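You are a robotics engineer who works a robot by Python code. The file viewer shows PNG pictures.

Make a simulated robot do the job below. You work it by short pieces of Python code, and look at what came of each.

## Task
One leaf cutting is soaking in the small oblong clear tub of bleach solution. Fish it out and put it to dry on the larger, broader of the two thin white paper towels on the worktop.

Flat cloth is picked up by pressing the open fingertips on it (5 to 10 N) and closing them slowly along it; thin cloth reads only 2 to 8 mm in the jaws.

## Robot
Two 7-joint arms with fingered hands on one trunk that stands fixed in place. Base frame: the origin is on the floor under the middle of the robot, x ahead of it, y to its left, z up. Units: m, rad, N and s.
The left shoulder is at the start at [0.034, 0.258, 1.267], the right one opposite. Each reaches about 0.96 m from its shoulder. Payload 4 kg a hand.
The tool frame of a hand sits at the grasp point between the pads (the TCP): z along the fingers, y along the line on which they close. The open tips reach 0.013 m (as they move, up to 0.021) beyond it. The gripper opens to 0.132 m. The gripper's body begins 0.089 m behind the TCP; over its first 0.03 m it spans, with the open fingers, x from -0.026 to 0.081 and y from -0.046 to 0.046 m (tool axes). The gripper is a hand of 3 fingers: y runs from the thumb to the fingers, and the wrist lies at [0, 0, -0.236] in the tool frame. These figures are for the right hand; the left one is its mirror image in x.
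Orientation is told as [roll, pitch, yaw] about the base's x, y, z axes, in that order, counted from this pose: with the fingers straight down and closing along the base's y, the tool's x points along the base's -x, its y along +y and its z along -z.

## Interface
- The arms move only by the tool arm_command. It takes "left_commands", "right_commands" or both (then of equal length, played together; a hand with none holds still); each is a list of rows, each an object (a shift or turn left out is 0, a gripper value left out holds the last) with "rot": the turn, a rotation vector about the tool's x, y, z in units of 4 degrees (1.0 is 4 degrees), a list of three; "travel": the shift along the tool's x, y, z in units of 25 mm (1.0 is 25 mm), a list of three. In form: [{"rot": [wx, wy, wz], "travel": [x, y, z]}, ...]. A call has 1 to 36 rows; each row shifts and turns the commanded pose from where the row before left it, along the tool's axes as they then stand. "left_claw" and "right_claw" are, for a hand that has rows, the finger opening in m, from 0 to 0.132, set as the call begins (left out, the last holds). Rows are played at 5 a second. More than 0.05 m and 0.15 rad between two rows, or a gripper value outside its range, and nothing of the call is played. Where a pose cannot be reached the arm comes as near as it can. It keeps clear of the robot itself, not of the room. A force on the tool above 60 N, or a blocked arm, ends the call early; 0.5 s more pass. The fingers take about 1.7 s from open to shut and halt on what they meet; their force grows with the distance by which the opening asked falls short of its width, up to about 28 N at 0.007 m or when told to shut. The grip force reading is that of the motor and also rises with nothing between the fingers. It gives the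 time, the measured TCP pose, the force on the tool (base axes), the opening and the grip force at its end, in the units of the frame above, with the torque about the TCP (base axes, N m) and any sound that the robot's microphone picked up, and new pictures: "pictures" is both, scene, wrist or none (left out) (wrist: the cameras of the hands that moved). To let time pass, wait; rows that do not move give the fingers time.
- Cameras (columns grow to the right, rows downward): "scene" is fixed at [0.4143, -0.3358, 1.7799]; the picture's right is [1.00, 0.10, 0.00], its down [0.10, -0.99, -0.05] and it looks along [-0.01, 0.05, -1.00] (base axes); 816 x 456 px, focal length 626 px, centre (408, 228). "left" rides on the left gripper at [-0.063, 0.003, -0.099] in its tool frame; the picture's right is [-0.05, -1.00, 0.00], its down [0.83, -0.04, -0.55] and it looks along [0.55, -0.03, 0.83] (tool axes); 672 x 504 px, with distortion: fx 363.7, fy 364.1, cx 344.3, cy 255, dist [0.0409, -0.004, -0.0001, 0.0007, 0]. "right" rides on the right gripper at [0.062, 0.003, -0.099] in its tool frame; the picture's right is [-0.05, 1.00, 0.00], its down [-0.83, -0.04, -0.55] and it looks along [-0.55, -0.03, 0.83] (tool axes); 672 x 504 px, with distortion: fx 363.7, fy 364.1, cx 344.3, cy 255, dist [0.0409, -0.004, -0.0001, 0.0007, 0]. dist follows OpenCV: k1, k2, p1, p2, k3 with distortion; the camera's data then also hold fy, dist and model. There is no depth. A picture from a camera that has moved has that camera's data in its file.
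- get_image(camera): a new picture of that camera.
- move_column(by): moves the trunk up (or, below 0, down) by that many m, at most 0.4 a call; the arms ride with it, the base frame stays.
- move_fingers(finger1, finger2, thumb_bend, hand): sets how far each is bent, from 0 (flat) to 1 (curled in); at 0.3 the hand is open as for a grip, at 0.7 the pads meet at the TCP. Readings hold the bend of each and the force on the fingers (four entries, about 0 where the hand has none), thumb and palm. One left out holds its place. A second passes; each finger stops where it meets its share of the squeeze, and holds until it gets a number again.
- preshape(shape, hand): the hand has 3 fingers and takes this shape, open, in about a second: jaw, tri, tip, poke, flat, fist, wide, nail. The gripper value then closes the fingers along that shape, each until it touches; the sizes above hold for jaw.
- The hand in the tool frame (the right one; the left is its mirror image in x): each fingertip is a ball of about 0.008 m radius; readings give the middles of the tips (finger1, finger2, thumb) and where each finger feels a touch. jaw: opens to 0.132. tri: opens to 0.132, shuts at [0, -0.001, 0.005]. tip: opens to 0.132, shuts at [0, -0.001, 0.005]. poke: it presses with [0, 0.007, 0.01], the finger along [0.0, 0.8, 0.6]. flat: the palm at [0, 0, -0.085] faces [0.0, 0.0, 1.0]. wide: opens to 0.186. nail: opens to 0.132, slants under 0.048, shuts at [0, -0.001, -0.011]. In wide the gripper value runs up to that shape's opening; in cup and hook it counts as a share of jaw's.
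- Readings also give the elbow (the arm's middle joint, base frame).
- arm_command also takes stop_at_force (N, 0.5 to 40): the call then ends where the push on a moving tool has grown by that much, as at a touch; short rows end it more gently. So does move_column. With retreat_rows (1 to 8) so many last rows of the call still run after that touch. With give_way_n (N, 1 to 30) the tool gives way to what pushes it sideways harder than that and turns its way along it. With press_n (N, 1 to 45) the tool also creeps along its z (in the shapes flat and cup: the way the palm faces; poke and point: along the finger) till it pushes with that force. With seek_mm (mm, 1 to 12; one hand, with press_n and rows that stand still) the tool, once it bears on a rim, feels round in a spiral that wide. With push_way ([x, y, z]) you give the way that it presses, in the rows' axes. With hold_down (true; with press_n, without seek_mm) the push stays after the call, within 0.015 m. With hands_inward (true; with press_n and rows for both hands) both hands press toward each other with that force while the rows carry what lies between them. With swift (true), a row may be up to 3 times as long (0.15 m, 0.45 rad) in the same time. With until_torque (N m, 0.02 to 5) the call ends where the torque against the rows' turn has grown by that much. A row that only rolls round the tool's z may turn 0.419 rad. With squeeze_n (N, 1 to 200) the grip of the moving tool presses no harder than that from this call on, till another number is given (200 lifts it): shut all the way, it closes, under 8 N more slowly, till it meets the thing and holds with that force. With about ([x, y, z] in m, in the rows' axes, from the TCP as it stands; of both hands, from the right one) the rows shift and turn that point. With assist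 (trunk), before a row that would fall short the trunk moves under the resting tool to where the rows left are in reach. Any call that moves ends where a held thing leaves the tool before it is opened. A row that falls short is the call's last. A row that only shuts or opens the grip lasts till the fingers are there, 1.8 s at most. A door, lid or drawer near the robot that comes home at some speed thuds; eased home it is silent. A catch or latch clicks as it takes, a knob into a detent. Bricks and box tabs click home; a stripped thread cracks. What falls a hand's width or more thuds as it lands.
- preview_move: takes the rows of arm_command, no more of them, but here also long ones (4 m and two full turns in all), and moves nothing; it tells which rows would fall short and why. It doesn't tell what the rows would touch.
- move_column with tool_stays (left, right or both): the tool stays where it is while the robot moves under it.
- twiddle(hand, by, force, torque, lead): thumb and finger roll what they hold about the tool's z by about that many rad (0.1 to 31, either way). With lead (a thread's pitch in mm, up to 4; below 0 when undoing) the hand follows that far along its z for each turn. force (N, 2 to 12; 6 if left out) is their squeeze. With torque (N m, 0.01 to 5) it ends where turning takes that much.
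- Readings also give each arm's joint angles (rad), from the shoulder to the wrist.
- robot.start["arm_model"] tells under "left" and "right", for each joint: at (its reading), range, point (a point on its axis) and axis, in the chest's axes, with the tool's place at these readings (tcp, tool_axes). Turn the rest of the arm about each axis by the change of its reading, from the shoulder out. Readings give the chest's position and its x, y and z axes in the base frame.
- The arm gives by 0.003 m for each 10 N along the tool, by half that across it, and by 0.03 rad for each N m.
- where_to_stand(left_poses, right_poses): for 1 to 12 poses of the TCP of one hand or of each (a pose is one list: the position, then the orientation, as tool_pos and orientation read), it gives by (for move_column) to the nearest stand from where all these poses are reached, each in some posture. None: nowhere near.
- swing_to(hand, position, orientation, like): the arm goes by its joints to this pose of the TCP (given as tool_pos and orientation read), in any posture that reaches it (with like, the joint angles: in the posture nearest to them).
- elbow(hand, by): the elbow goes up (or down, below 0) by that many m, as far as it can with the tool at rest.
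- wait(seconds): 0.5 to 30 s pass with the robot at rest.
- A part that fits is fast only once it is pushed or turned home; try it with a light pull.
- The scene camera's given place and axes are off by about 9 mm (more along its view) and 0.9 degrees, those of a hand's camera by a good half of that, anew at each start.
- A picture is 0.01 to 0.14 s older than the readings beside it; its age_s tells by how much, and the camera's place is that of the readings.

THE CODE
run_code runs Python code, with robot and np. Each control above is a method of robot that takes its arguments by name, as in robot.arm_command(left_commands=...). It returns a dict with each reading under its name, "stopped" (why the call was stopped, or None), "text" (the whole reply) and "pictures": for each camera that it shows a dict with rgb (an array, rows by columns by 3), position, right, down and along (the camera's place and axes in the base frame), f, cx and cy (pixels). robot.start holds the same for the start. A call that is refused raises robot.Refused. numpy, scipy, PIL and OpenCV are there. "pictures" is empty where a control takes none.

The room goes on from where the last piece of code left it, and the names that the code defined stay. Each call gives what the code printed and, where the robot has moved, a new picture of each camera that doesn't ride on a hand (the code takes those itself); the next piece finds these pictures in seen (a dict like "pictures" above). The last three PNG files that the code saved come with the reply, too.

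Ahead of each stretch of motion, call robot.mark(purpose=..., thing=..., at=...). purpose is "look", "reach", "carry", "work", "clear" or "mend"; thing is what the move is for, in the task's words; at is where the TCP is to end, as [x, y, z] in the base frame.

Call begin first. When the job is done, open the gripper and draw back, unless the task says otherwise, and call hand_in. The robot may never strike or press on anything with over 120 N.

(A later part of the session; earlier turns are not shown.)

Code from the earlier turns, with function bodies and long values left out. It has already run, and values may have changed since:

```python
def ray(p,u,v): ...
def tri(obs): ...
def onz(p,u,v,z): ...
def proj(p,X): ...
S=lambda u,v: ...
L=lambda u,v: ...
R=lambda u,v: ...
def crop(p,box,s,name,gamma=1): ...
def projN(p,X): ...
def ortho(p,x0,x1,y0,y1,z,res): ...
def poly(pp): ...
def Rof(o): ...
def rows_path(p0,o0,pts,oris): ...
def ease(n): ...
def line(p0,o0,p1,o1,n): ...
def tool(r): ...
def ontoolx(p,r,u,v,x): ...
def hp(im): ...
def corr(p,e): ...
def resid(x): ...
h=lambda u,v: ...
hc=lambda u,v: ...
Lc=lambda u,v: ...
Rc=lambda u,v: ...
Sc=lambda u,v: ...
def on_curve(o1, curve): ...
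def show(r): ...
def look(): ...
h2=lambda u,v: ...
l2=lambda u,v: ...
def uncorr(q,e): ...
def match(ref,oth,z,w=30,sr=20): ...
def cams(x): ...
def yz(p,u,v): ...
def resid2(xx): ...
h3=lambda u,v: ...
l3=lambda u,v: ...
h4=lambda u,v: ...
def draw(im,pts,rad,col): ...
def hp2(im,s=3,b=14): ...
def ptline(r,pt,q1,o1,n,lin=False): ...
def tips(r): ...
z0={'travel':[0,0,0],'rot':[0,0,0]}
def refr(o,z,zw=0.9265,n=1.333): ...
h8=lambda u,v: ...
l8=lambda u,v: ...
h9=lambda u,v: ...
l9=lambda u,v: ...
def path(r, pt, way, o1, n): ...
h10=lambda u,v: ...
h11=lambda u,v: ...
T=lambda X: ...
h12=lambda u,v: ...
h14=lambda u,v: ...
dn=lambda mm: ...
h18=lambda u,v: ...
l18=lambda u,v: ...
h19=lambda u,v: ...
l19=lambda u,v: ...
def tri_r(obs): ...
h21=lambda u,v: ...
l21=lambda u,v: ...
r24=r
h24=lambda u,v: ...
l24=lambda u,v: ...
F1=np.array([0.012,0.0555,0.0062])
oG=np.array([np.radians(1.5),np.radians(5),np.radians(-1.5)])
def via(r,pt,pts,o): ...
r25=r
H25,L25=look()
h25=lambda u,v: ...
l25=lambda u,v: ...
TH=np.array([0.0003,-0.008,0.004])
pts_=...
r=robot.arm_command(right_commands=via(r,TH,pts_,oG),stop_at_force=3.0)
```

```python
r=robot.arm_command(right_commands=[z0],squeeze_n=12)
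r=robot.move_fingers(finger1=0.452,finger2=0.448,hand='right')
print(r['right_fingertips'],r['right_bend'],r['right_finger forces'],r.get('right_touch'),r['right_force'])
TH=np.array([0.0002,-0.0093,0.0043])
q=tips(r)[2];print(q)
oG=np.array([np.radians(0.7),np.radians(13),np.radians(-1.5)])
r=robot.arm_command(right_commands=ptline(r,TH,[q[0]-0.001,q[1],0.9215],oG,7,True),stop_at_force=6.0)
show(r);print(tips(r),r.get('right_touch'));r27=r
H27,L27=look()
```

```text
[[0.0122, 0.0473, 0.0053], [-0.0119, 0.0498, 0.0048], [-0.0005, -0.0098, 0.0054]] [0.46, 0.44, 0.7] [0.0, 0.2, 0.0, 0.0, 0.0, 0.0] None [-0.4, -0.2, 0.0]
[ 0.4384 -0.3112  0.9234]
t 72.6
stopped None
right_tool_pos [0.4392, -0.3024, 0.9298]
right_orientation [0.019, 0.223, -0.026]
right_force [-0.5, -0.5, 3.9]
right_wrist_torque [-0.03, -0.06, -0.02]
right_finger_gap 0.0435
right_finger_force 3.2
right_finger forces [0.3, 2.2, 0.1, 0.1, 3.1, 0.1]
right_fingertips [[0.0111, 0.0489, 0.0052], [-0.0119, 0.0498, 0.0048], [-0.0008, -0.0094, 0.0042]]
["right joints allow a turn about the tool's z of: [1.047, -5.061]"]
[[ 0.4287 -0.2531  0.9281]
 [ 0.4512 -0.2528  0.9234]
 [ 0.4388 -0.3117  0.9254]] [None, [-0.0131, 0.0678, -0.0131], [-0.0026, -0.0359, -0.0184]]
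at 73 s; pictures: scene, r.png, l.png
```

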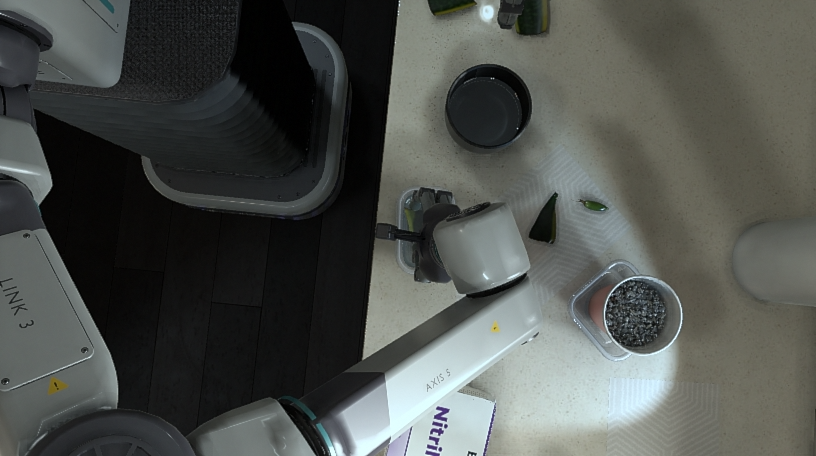

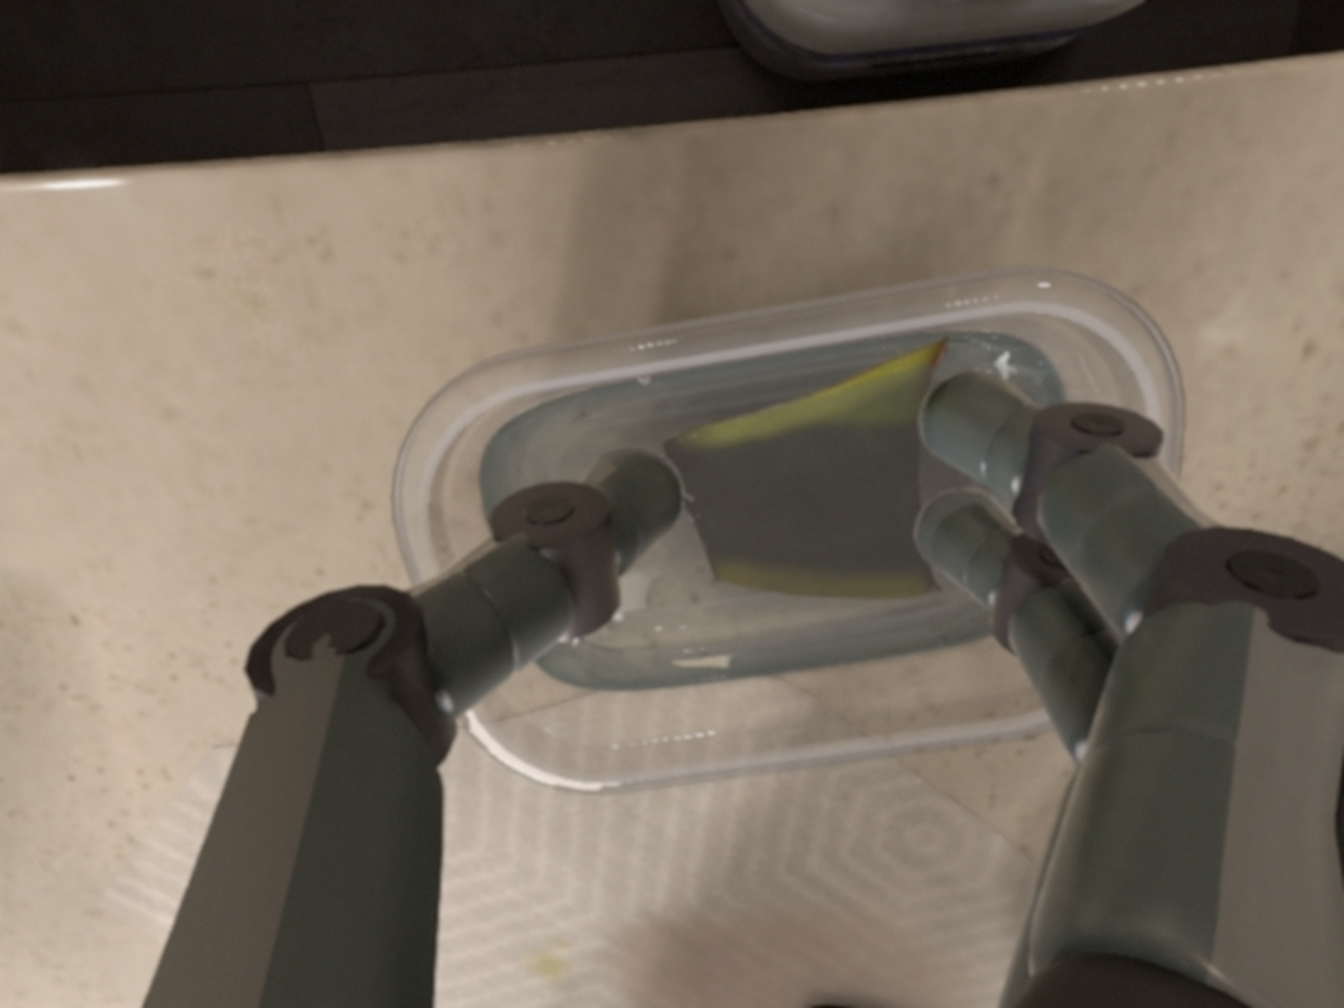

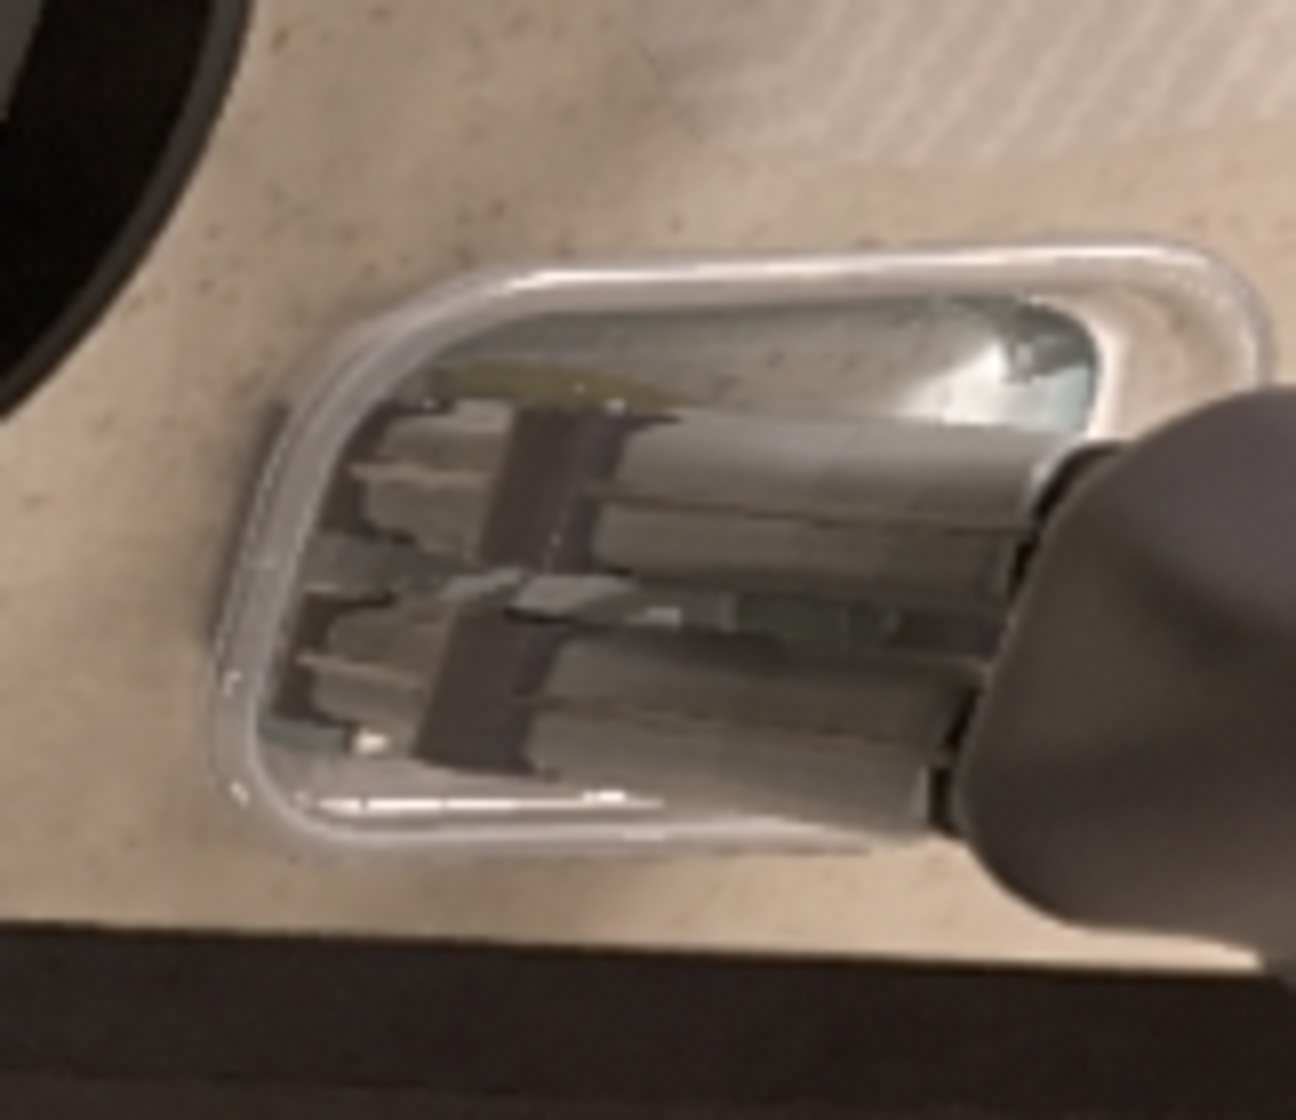

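```python
oG=np.array([0,0,np.radians(-2)])
robot.mark(purpose='mend',thing='leaf cutting in the tub',at=[0.4375,-0.333,0.976])
p_=np.array(r27['right_tool_pos'])
r=robot.arm_command(right_commands=via(r27,TH,[tips(r27)[2]+[0,0,k] for k in (0.001,0.005)],np.array(r27['right_orientation'])),squeeze_n=200)
print(r['stopped'],r['right_force'],r.get('right_touch'))
for i in range(2):
    p_=np.array(r['right_tool_pos'])
    r=robot.arm_command(right_commands=path(r,np.zeros(3),[[p_[0],p_[1],0.975],[0.4375,-0.333,0.976]],oG,6))
    print(r['stopped'])
    if r['stopped'] is None: break
if r['stopped'] is None:
    r=robot.preshape(shape='flat',hand='right')
    print(r['right_fingertips'])
    r=robot.move_fingers(finger1=0.2,finger2=0.2,hand='right')
    print(r['right_fingertips'],r['right_bend'])
    r=robot.wait(seconds=0.5)
show(r);print(tips(r),r['right_bend']);r28=r
H28,L28=look()
```

```text
None [-0.2, 1.0, 1.5] [None, [-0.013, 0.0683, -0.0129], [-0.0022, -0.0364, -0.0166]]
stopped in row 2 (right hand): the held thing left the tool; the commanded pose is now the measured one
None
[[0.0122, 0.0263, 0.0163], [-0.0115, 0.0269, 0.0164], [0.0, 0.0254, -0.0005]]
[[0.0117, 0.0471, 0.0145], [-0.0126, 0.0711, 0.0068], [-0.0004, 0.0334, -0.0044]] [0.42, 0.31, 0.19]
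t 78.5
stopped None
right_tool_pos [0.4359, -0.3307, 0.9767]
right_orientation [-0.005, -0.003, -0.033]
right_force [-0.2, 0.3, 0.7]
right_wrist_torque [-0.01, 0.0, -0.02]
right_finger_gap 0.018
right_finger_force 0.0
right_finger forces [0.1, 0.0, 0.0, 0.0, 0.0, 0.0]
right_fingertips [[0.0116, 0.058, 0.0136], [-0.0116, 0.0835, 0.0013], [-0.0002, 0.034, -0.007]]
[]
[[ 0.4263 -0.2724  0.9628]
 [ 0.4503 -0.2476  0.975 ]
 [ 0.4372 -0.2967  0.9835]] [0.37, 0.21, 0.2]
at 79 s; pictures: scene, r.png, l.png
```

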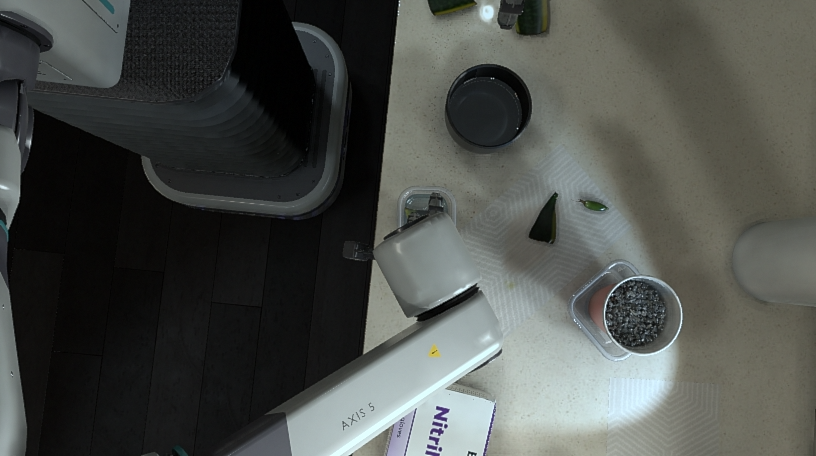

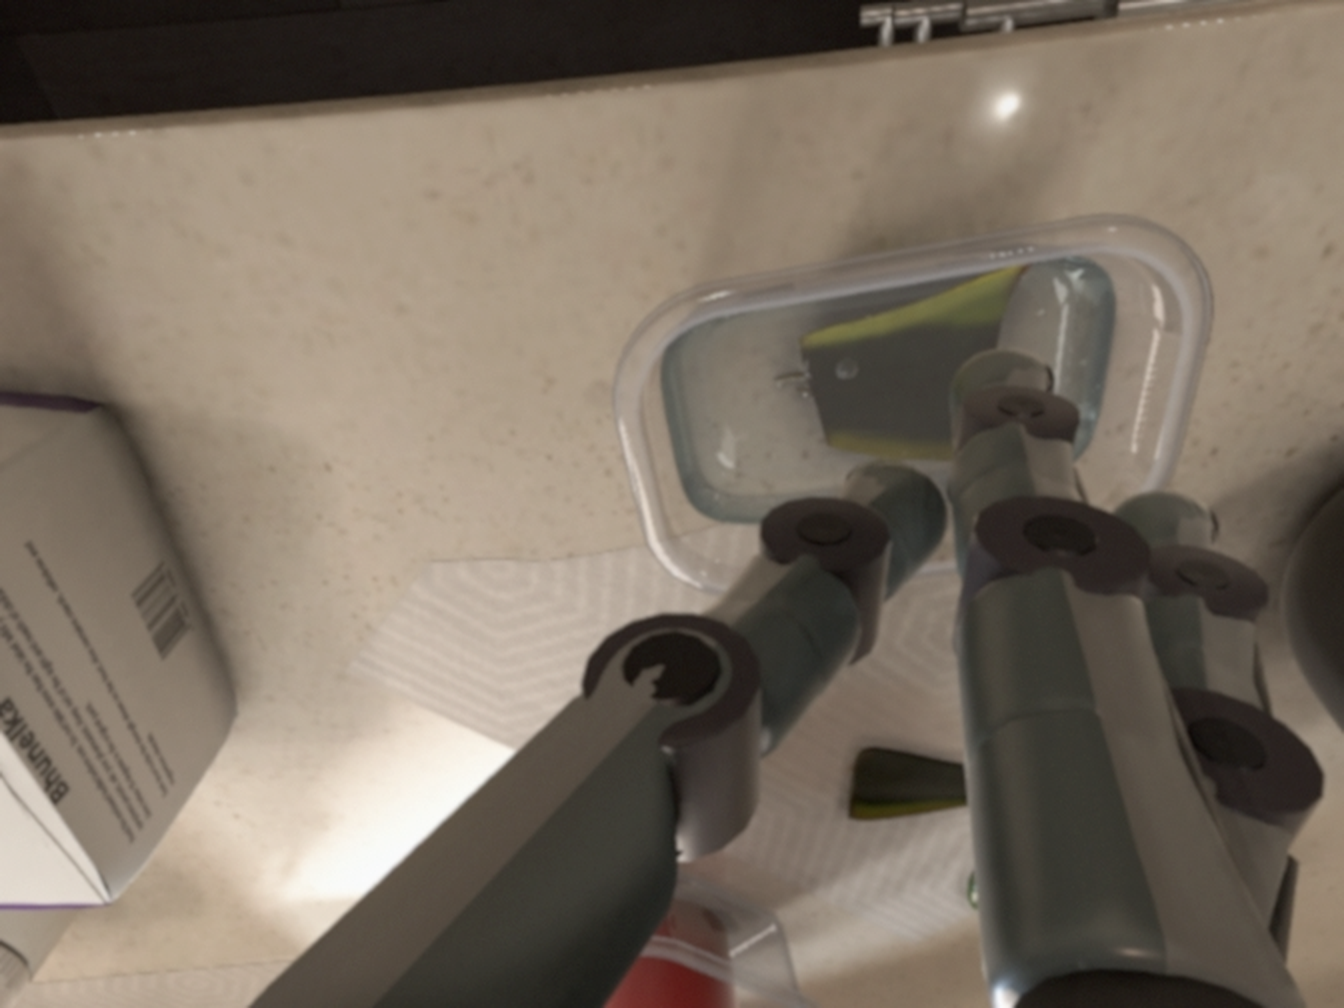

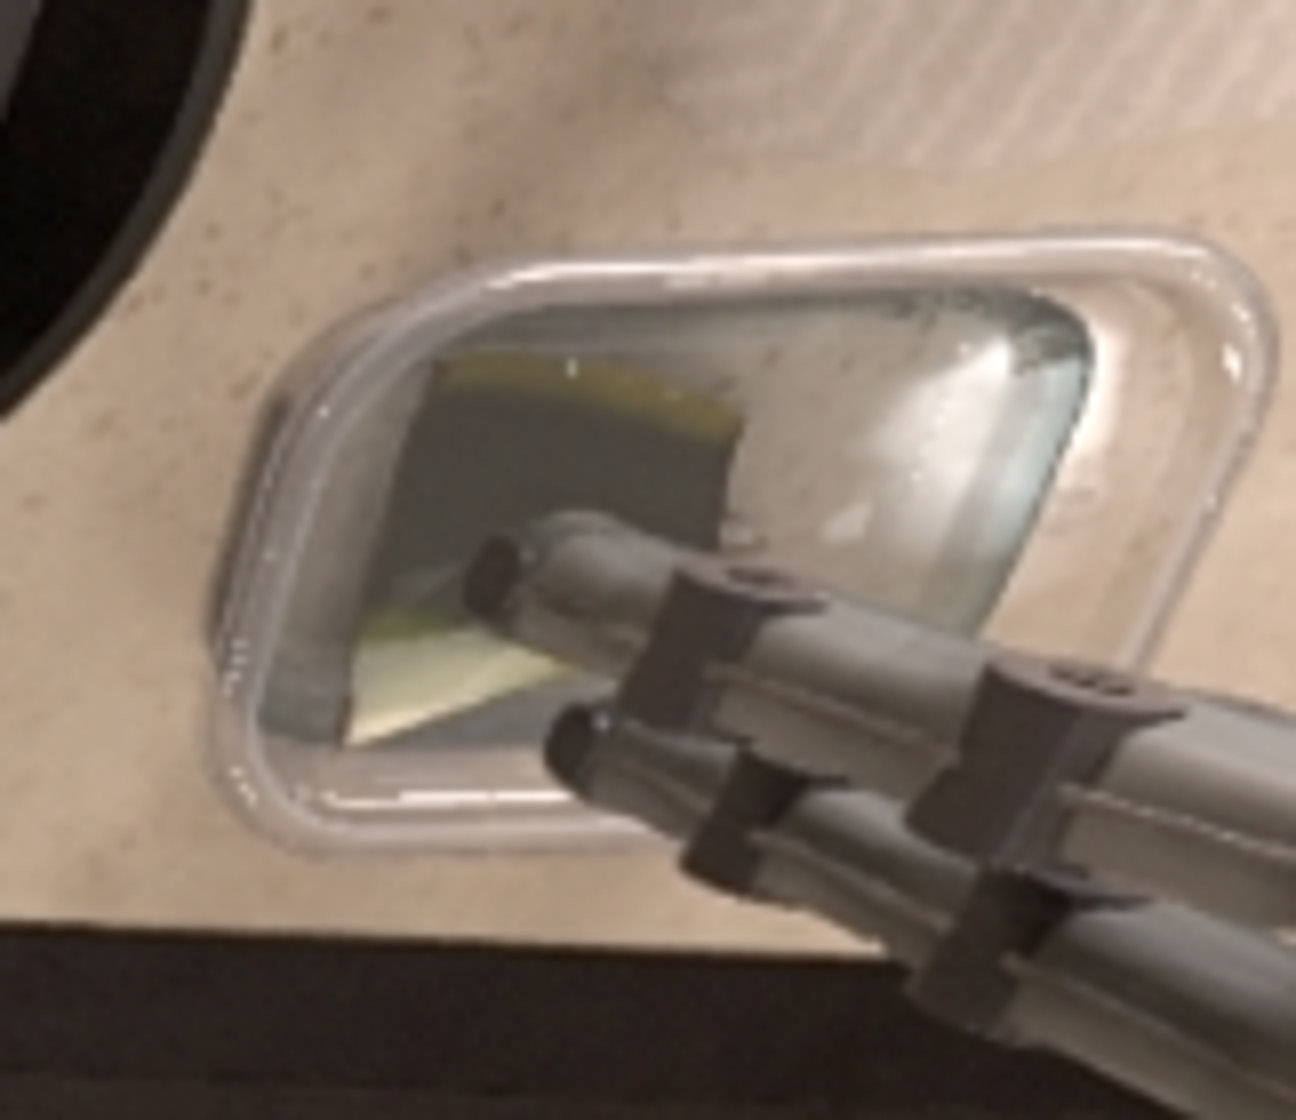

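```python
r=robot.move_fingers(finger1=0.33,finger2=0.33,hand='right')
print(r['t'],r['right_fingertips'],r['right_bend'])
r=robot.arm_command(right_commands=[z0],squeeze_n=4)
r=robot.move_fingers(thumb_bend=0.05,hand='right')
print(r['t'],r['right_fingertips'],r['right_bend'])
for i in range(6):
    if r['right_fingertips'][2][1]<0.015: break
    r=robot.wait(seconds=0.5);print(r['t'],r['right_fingertips'])
r=robot.arm_command(right_commands=[{'travel':[0,0.06,0.02],'rot':[0,0,0]}]*5,stop_at_force=0.5)
print(r['t'],r['stopped'],r['right_fingertips'],r['right_shape'])
r=robot.wait(seconds=0.5)
show(r);print(tips(r),r['right_bend'],r['right_shape']);r29=r
H29,L29=look()
```

```text
79.8 [[0.0122, 0.0799, 0.0046], [-0.0119, 0.0696, 0.006], [-0.0002, 0.034, -0.007]] [0.22, 0.33, 0.2]
81.5 [[0.0113, 0.0864, 0.0005], [-0.0119, 0.0696, 0.006], [0.0003, 0.0239, 0.0014]] [0.17, 0.33, 0.16]
82.0 [[0.0119, 0.0872, -0.0009], [-0.0119, 0.0696, 0.006], [0.0002, 0.0185, 0.003]]
82.5 [[0.0122, 0.0828, 0.0025], [-0.0119, 0.0696, 0.006], [-0.0003, 0.0144, 0.0061]]
84.0 None [[0.0124, 0.0773, 0.004], [-0.0119, 0.0696, 0.006], [0.0005, -0.0074, 0.0116]] fingers
t 84.5
stopped None
right_tool_pos [0.438, -0.3263, 0.9738]
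right_orientation [-0.005, -0.003, -0.033]
right_force [-0.4, 0.3, 0.5]
right_wrist_torque [0.02, 0.0, 0.02]
right_finger_gap 0.0762
right_finger_force 0.0
right_finger forces [0.0, 0.0, 0.0, 0.0, 0.1, 0.0]
right_fingertips [[0.0122, 0.0745, 0.0038], [-0.0119, 0.0696, 0.006], [-0.0004, -0.0155, 0.0137]]
[]
[[ 0.4283 -0.2515  0.9696]
 [ 0.4522 -0.2572  0.9675]
 [ 0.4379 -0.3419  0.9602]] [0.29, 0.33, 0.26] fingers
at 84 s; pictures: scene, r.png, l.png
```

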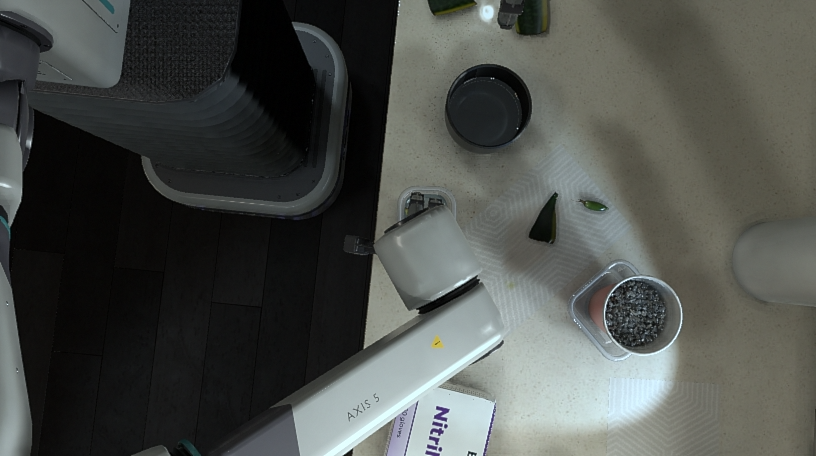

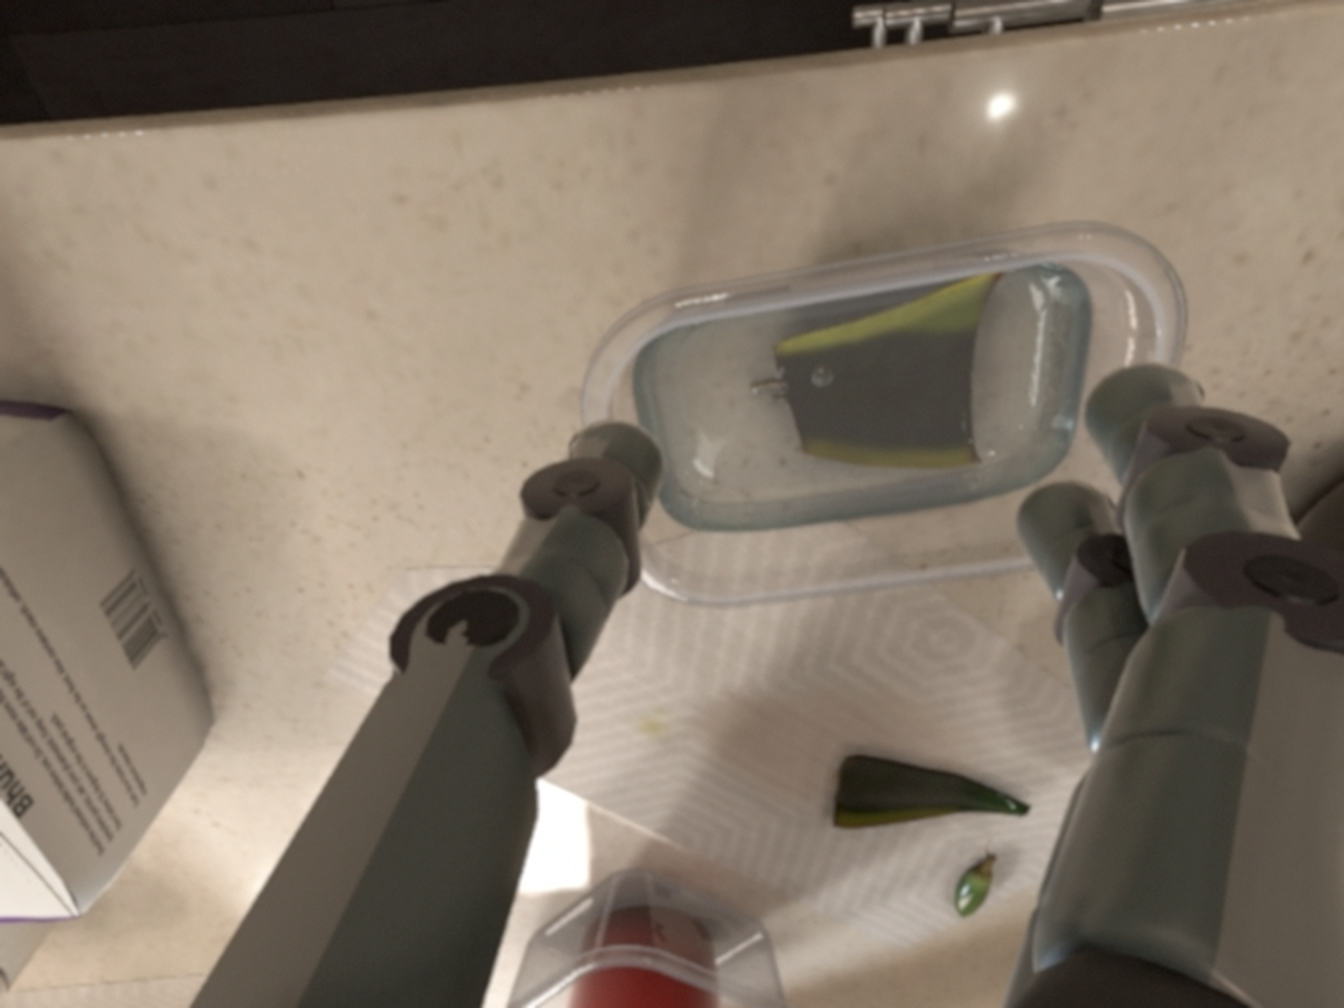

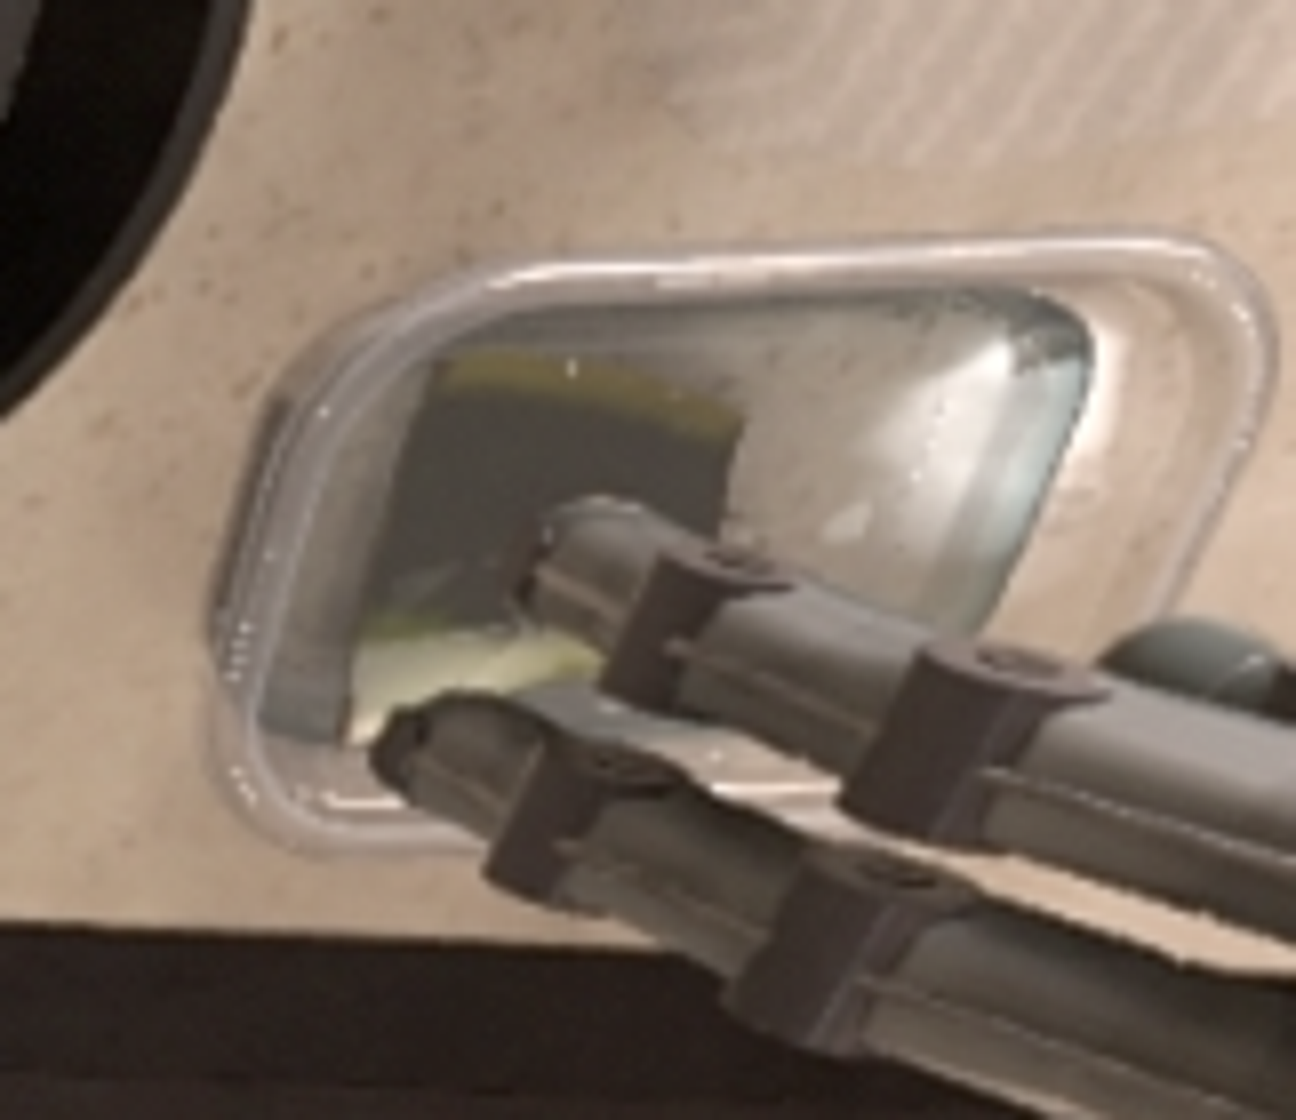

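```python
oG=np.array([np.radians(11.5),np.radians(4),np.radians(-2)])
FB=np.array([0,0.018,0.0152])
robot.mark(purpose='mend',thing='leaf cutting in the tub',at=(np.array([0.4405,-0.249,0.972])-Rof(oG)@FB).round(4).tolist())
r=robot.preshape(shape='flat',hand='right')
r=robot.arm_command(right_commands=ptline(r,FB,[0.4405,-0.249,0.972],oG,5),squeeze_n=200)
print(r['stopped'],r['right_fingertips'])
r=robot.move_fingers(thumb_bend=0.46,hand='right')
print(r['t'],r['right_fingertips'],r['right_bend'])
for i in range(5):
    y_=r['right_fingertips'][2][1]
    r=robot.wait(seconds=0.5);print(r['t'],r['right_fingertips'],r['right_bend'])
    if abs(r['right_fingertips'][2][1]-y_)<0.0015: break
show(r);print(tips(r));r30=r
H30,L30=look()
```

```text
None [[0.0122, 0.0279, 0.0174], [-0.0109, 0.0266, 0.0156], [0.0003, 0.0243, 0.0003]]
88.2 [[0.0117, 0.0133, 0.015], [-0.0122, 0.0172, 0.015], [-0.0009, -0.0148, 0.0119]] [0.6, 0.6, 0.84]
88.7 [[0.0117, 0.0133, 0.015], [-0.0122, 0.0172, 0.015], [0.0001, -0.0353, 0.0102]] [0.61, 0.6, 0.35]
89.2 [[0.0117, 0.0133, 0.015], [-0.0122, 0.0172, 0.015], [0.0003, -0.0511, 0.005]] [0.61, 0.6, 0.43]
89.7 [[0.0117, 0.0133, 0.015], [-0.0122, 0.0172, 0.015], [-0.0003, -0.0496, 0.0033]] [0.61, 0.6, 0.47]
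90.2 [[0.0117, 0.0133, 0.015], [-0.0122, 0.0172, 0.015], [-0.0003, -0.0496, 0.0033]] [0.61, 0.6, 0.47]
t 90.2
stopped None
right_tool_pos [0.4396, -0.2687, 0.9837]
right_orientation [0.203, 0.071, -0.036]
right_force [-0.4, -0.2, -0.3]
right_wrist_torque [-0.02, -0.03, 0.03]
right_finger_gap 0.0495
right_finger_force 0.2
right_finger forces [0.0, 0.1, 0.0, 0.1, 0.1, 0.1]
right_fingertips [[0.0117, 0.0133, 0.015], [-0.0122, 0.0172, 0.015], [-0.0003, -0.0496, 0.0033]]
[]
[[ 0.4277 -0.2522  0.9725]
 [ 0.4517 -0.2493  0.9716]
 [ 0.4372 -0.3166  0.9705]]
at 90 s; pictures: scene, r.png, l.png
```

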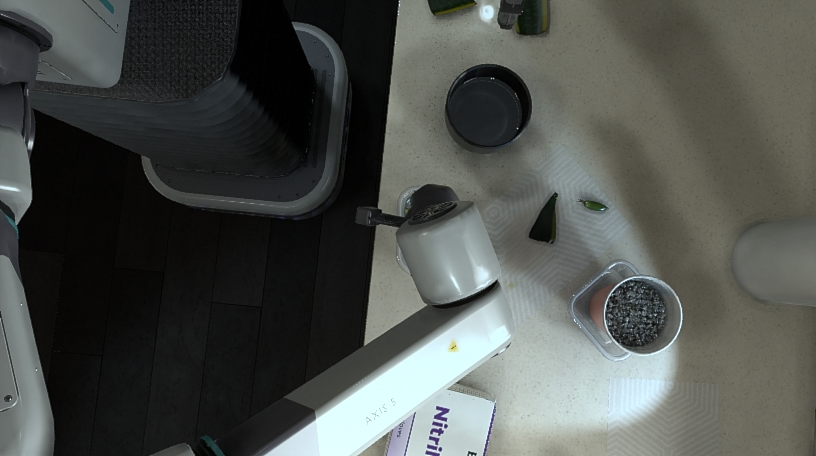

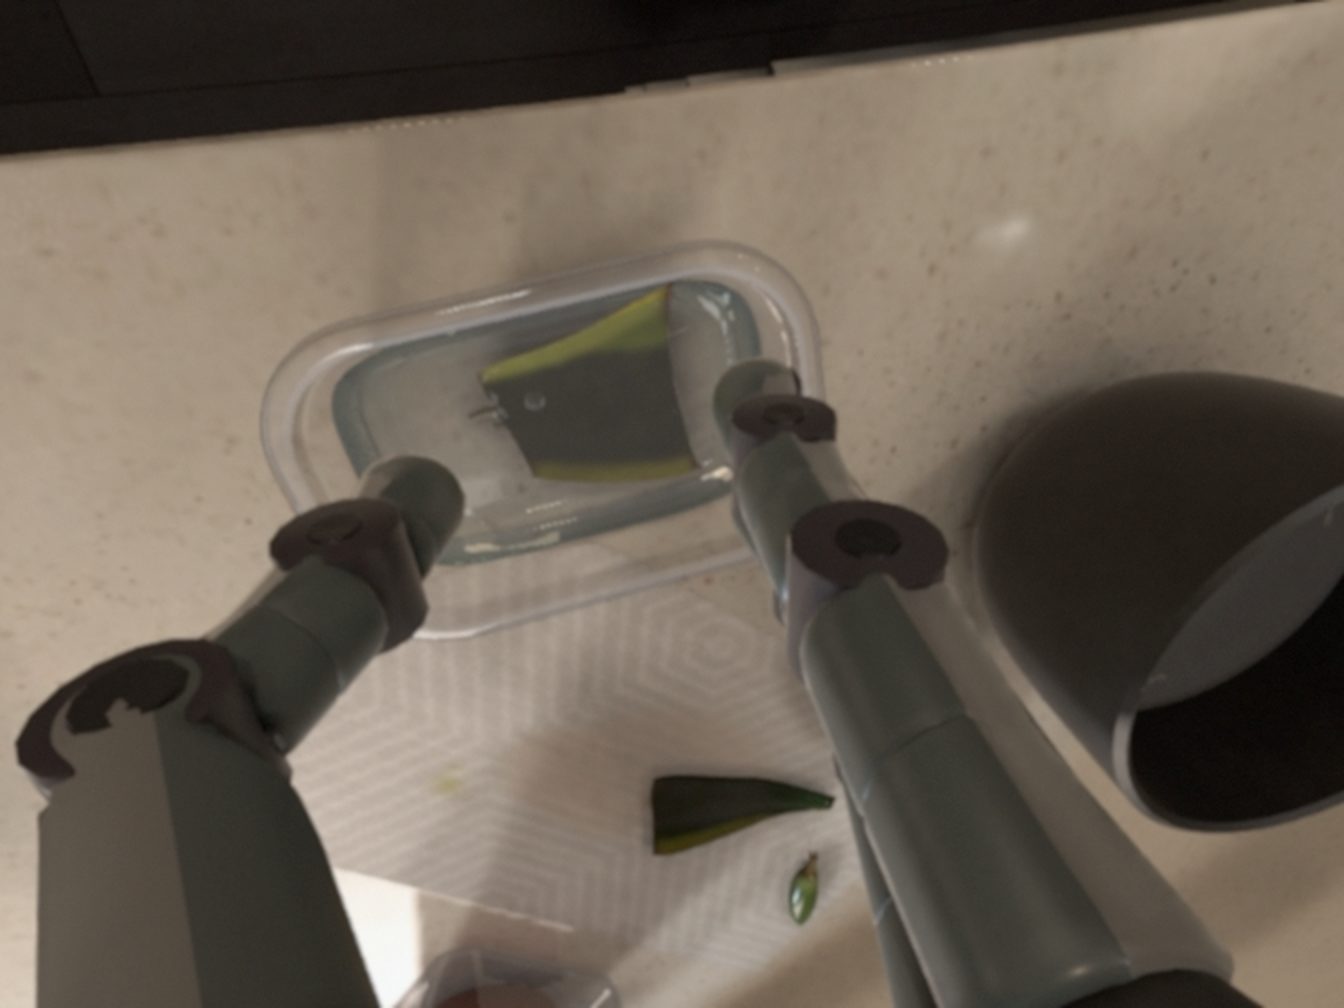

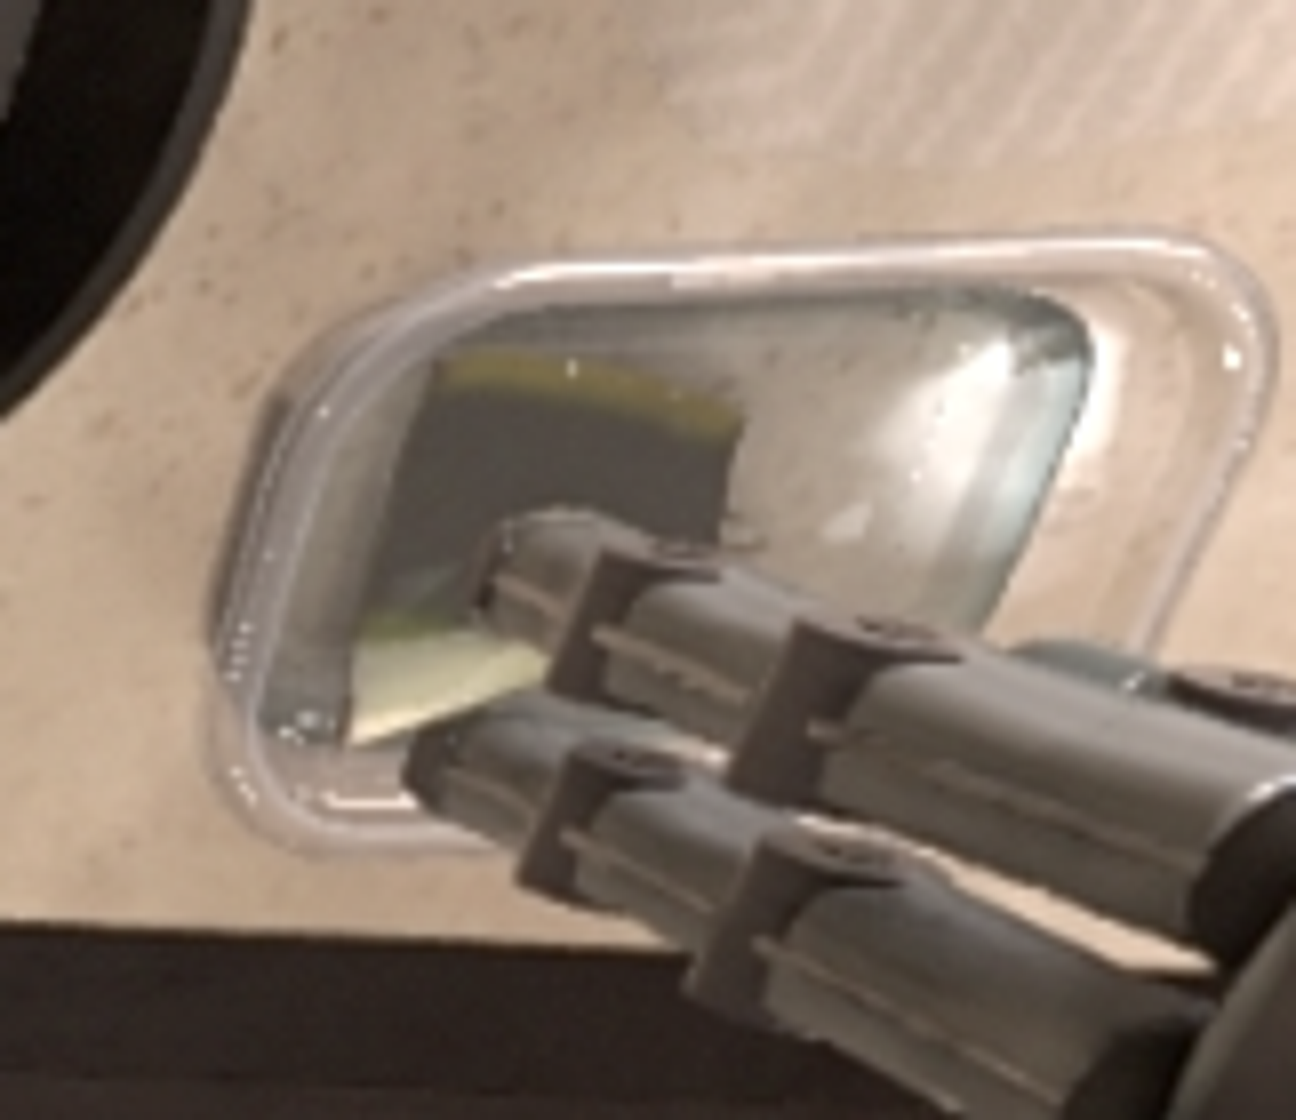

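```python
h30=lambda u,v:(H30,u/2-.5,v/2-.5);l30=lambda u,v:(L30,510+u/8-.5,80+v/8-.5)
t_,R_=tool(r30);tp=tips(r30)
for n,(u,v),xx,i in [('th dip',(336,529),0.0095,2),('th pip',(128,692),0.0095,2),('th tip',(420,499),0,2),('f dip',(785,415),0.02,0),('f pip',(869,539),0.02,0),('f1 tip',(757,402),0.012,0)]:
    q=ontoolx(H30,r30,u/2-.5,v/2-.5,xx);q[0]=r30['right_fingertips'][i][0];print(n,q,'rel',t_+R_@q-tp[i])
print('TL',tri_r([h30(671,284),l30(340,748)]),'BR',tri_r([h30(535,476),l30(747,412)]),'TR',tri_r([h30(698,466),l30(440,352)]))
print('narrow',[refr(h30(*q),z)[:2] for q,z in [((479,377),0.921),((497,409),0.919),((515,440),0.917),((535,476),0.917)]])
print('wide',[refr(h30(*q),z)[:2] for q,z in [((667,315),0.923),((669,355),0.919),((677,400),0.916),((688,440),0.916)]])
print('rim inner',[onz(*h30(*q),0.946)[:2] for q in [(294,430),(304,470),(322,510),(785,325),(793,365),(500,318)]])
print('water',[onz(*h30(*q),0.9265)[:2] for q in [(344,450),(760,340)]])
```

```text
th dip [-0.0003 -0.0521 -0.0178] rel [ 0.0012 -0.0068  0.0201]
th pip [-0.0003 -0.0625 -0.0484] rel [ 0.0026 -0.0232  0.0479]
th tip [-0.0003 -0.0493  0.0051] rel [-0.0001  0.0006 -0.0017]
f dip [ 0.0117  0.0144 -0.0089] rel [ 0.0015 -0.0038  0.0236]
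f pip [ 0.0117  0.02   -0.0407] rel [ 0.0038 -0.0048  0.0558]
f1 tip [0.0117 0.012  0.0131] rel [ 0.0001 -0.0016  0.0016]
TL (array([ 0.4156, -0.2596,  0.9268]), np.float64(0.0004)) BR (array([ 0.4603, -0.2995,  0.9148]), np.float64(0.0005)) TR (array([ 0.4661, -0.2569,  0.915 ]), np.float64(0.0007))
narrow [array([ 0.4306, -0.3061]), array([ 0.4394, -0.304 ]), array([ 0.4486, -0.3018]), array([ 0.4592, -0.2991])]
wide [array([ 0.4228, -0.2607]), array([ 0.4332, -0.261 ]), array([ 0.4458, -0.26  ]), array([ 0.4572, -0.2584])]
rim inner [array([ 0.4281, -0.3399]), array([ 0.4366, -0.3411]), array([ 0.446 , -0.3408]), array([ 0.423 , -0.2392]), array([ 0.432 , -0.2378]), array([ 0.4126, -0.2965])]
water [array([ 0.4412, -0.3387]), array([ 0.4315, -0.2394])]
at 90 s; pictures: none, as the robot has not moved
```

```python
TH=np.array([-0.0003,-0.0496,0.0038])
oG=np.array([np.radians(11.5),np.radians(4),np.radians(-5)])
robot.mark(purpose='reach',thing='leaf cutting in the tub',at=(np.array([0.4365,-0.3148,0.92])-Rof(oG)@TH).round(4).tolist())
r=robot.arm_command(right_commands=ptline(r30,TH,[0.4365,-0.3148,0.931],oG,7))
print(r['stopped'],tips(r),r['right_force'],r.get('right_touch'))
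if r['right_force'][2]<2:
    r=robot.arm_command(right_commands=ptline(r,TH,[0.4365,-0.3148,0.917],oG,11,True),stop_at_force=2.5)
show(r);print(tips(r),r.get('right_touch'));r31=r
H31,L31=look()
```

```text
None [[ 0.431  -0.249   0.9321]
 [ 0.4551 -0.2472  0.9312]
 [ 0.4374 -0.3137  0.9302]] [0.1, -0.2, -0.7] None
t 94.2
stopped stopped in row 9 (right hand): the force on the tool changed by as much as was asked; the commanded pose now lies on the row's line, as far along as the tool got
right_tool_pos [0.4415, -0.2673, 0.9373]
right_orientation [0.201, 0.07, -0.086]
right_force [-0.2, -0.2, 0.5]
right_wrist_torque [0.02, 0.0, -0.01]
right_finger_gap 0.0496
right_finger_force 0.0
right_finger forces [0.0, 0.0, 0.0, 0.0, 0.1, 0.1]
right_fingertips [[0.0117, 0.0135, 0.0151], [-0.0122, 0.0172, 0.015], [-0.0003, -0.0496, 0.0033]]
["right joints allow a turn about the tool's z of: [1.222, -5.236]", "stopped in row 9 (right hand): the force on the tool changed by as much as was asked; the commanded pose now lies on the row's line, as far along as the tool got"]
[[ 0.4304 -0.25    0.926 ]
 [ 0.4545 -0.2485  0.9252]
 [ 0.4368 -0.315   0.9242]] None
at 94 s; pictures: scene, r.png, l.png
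```

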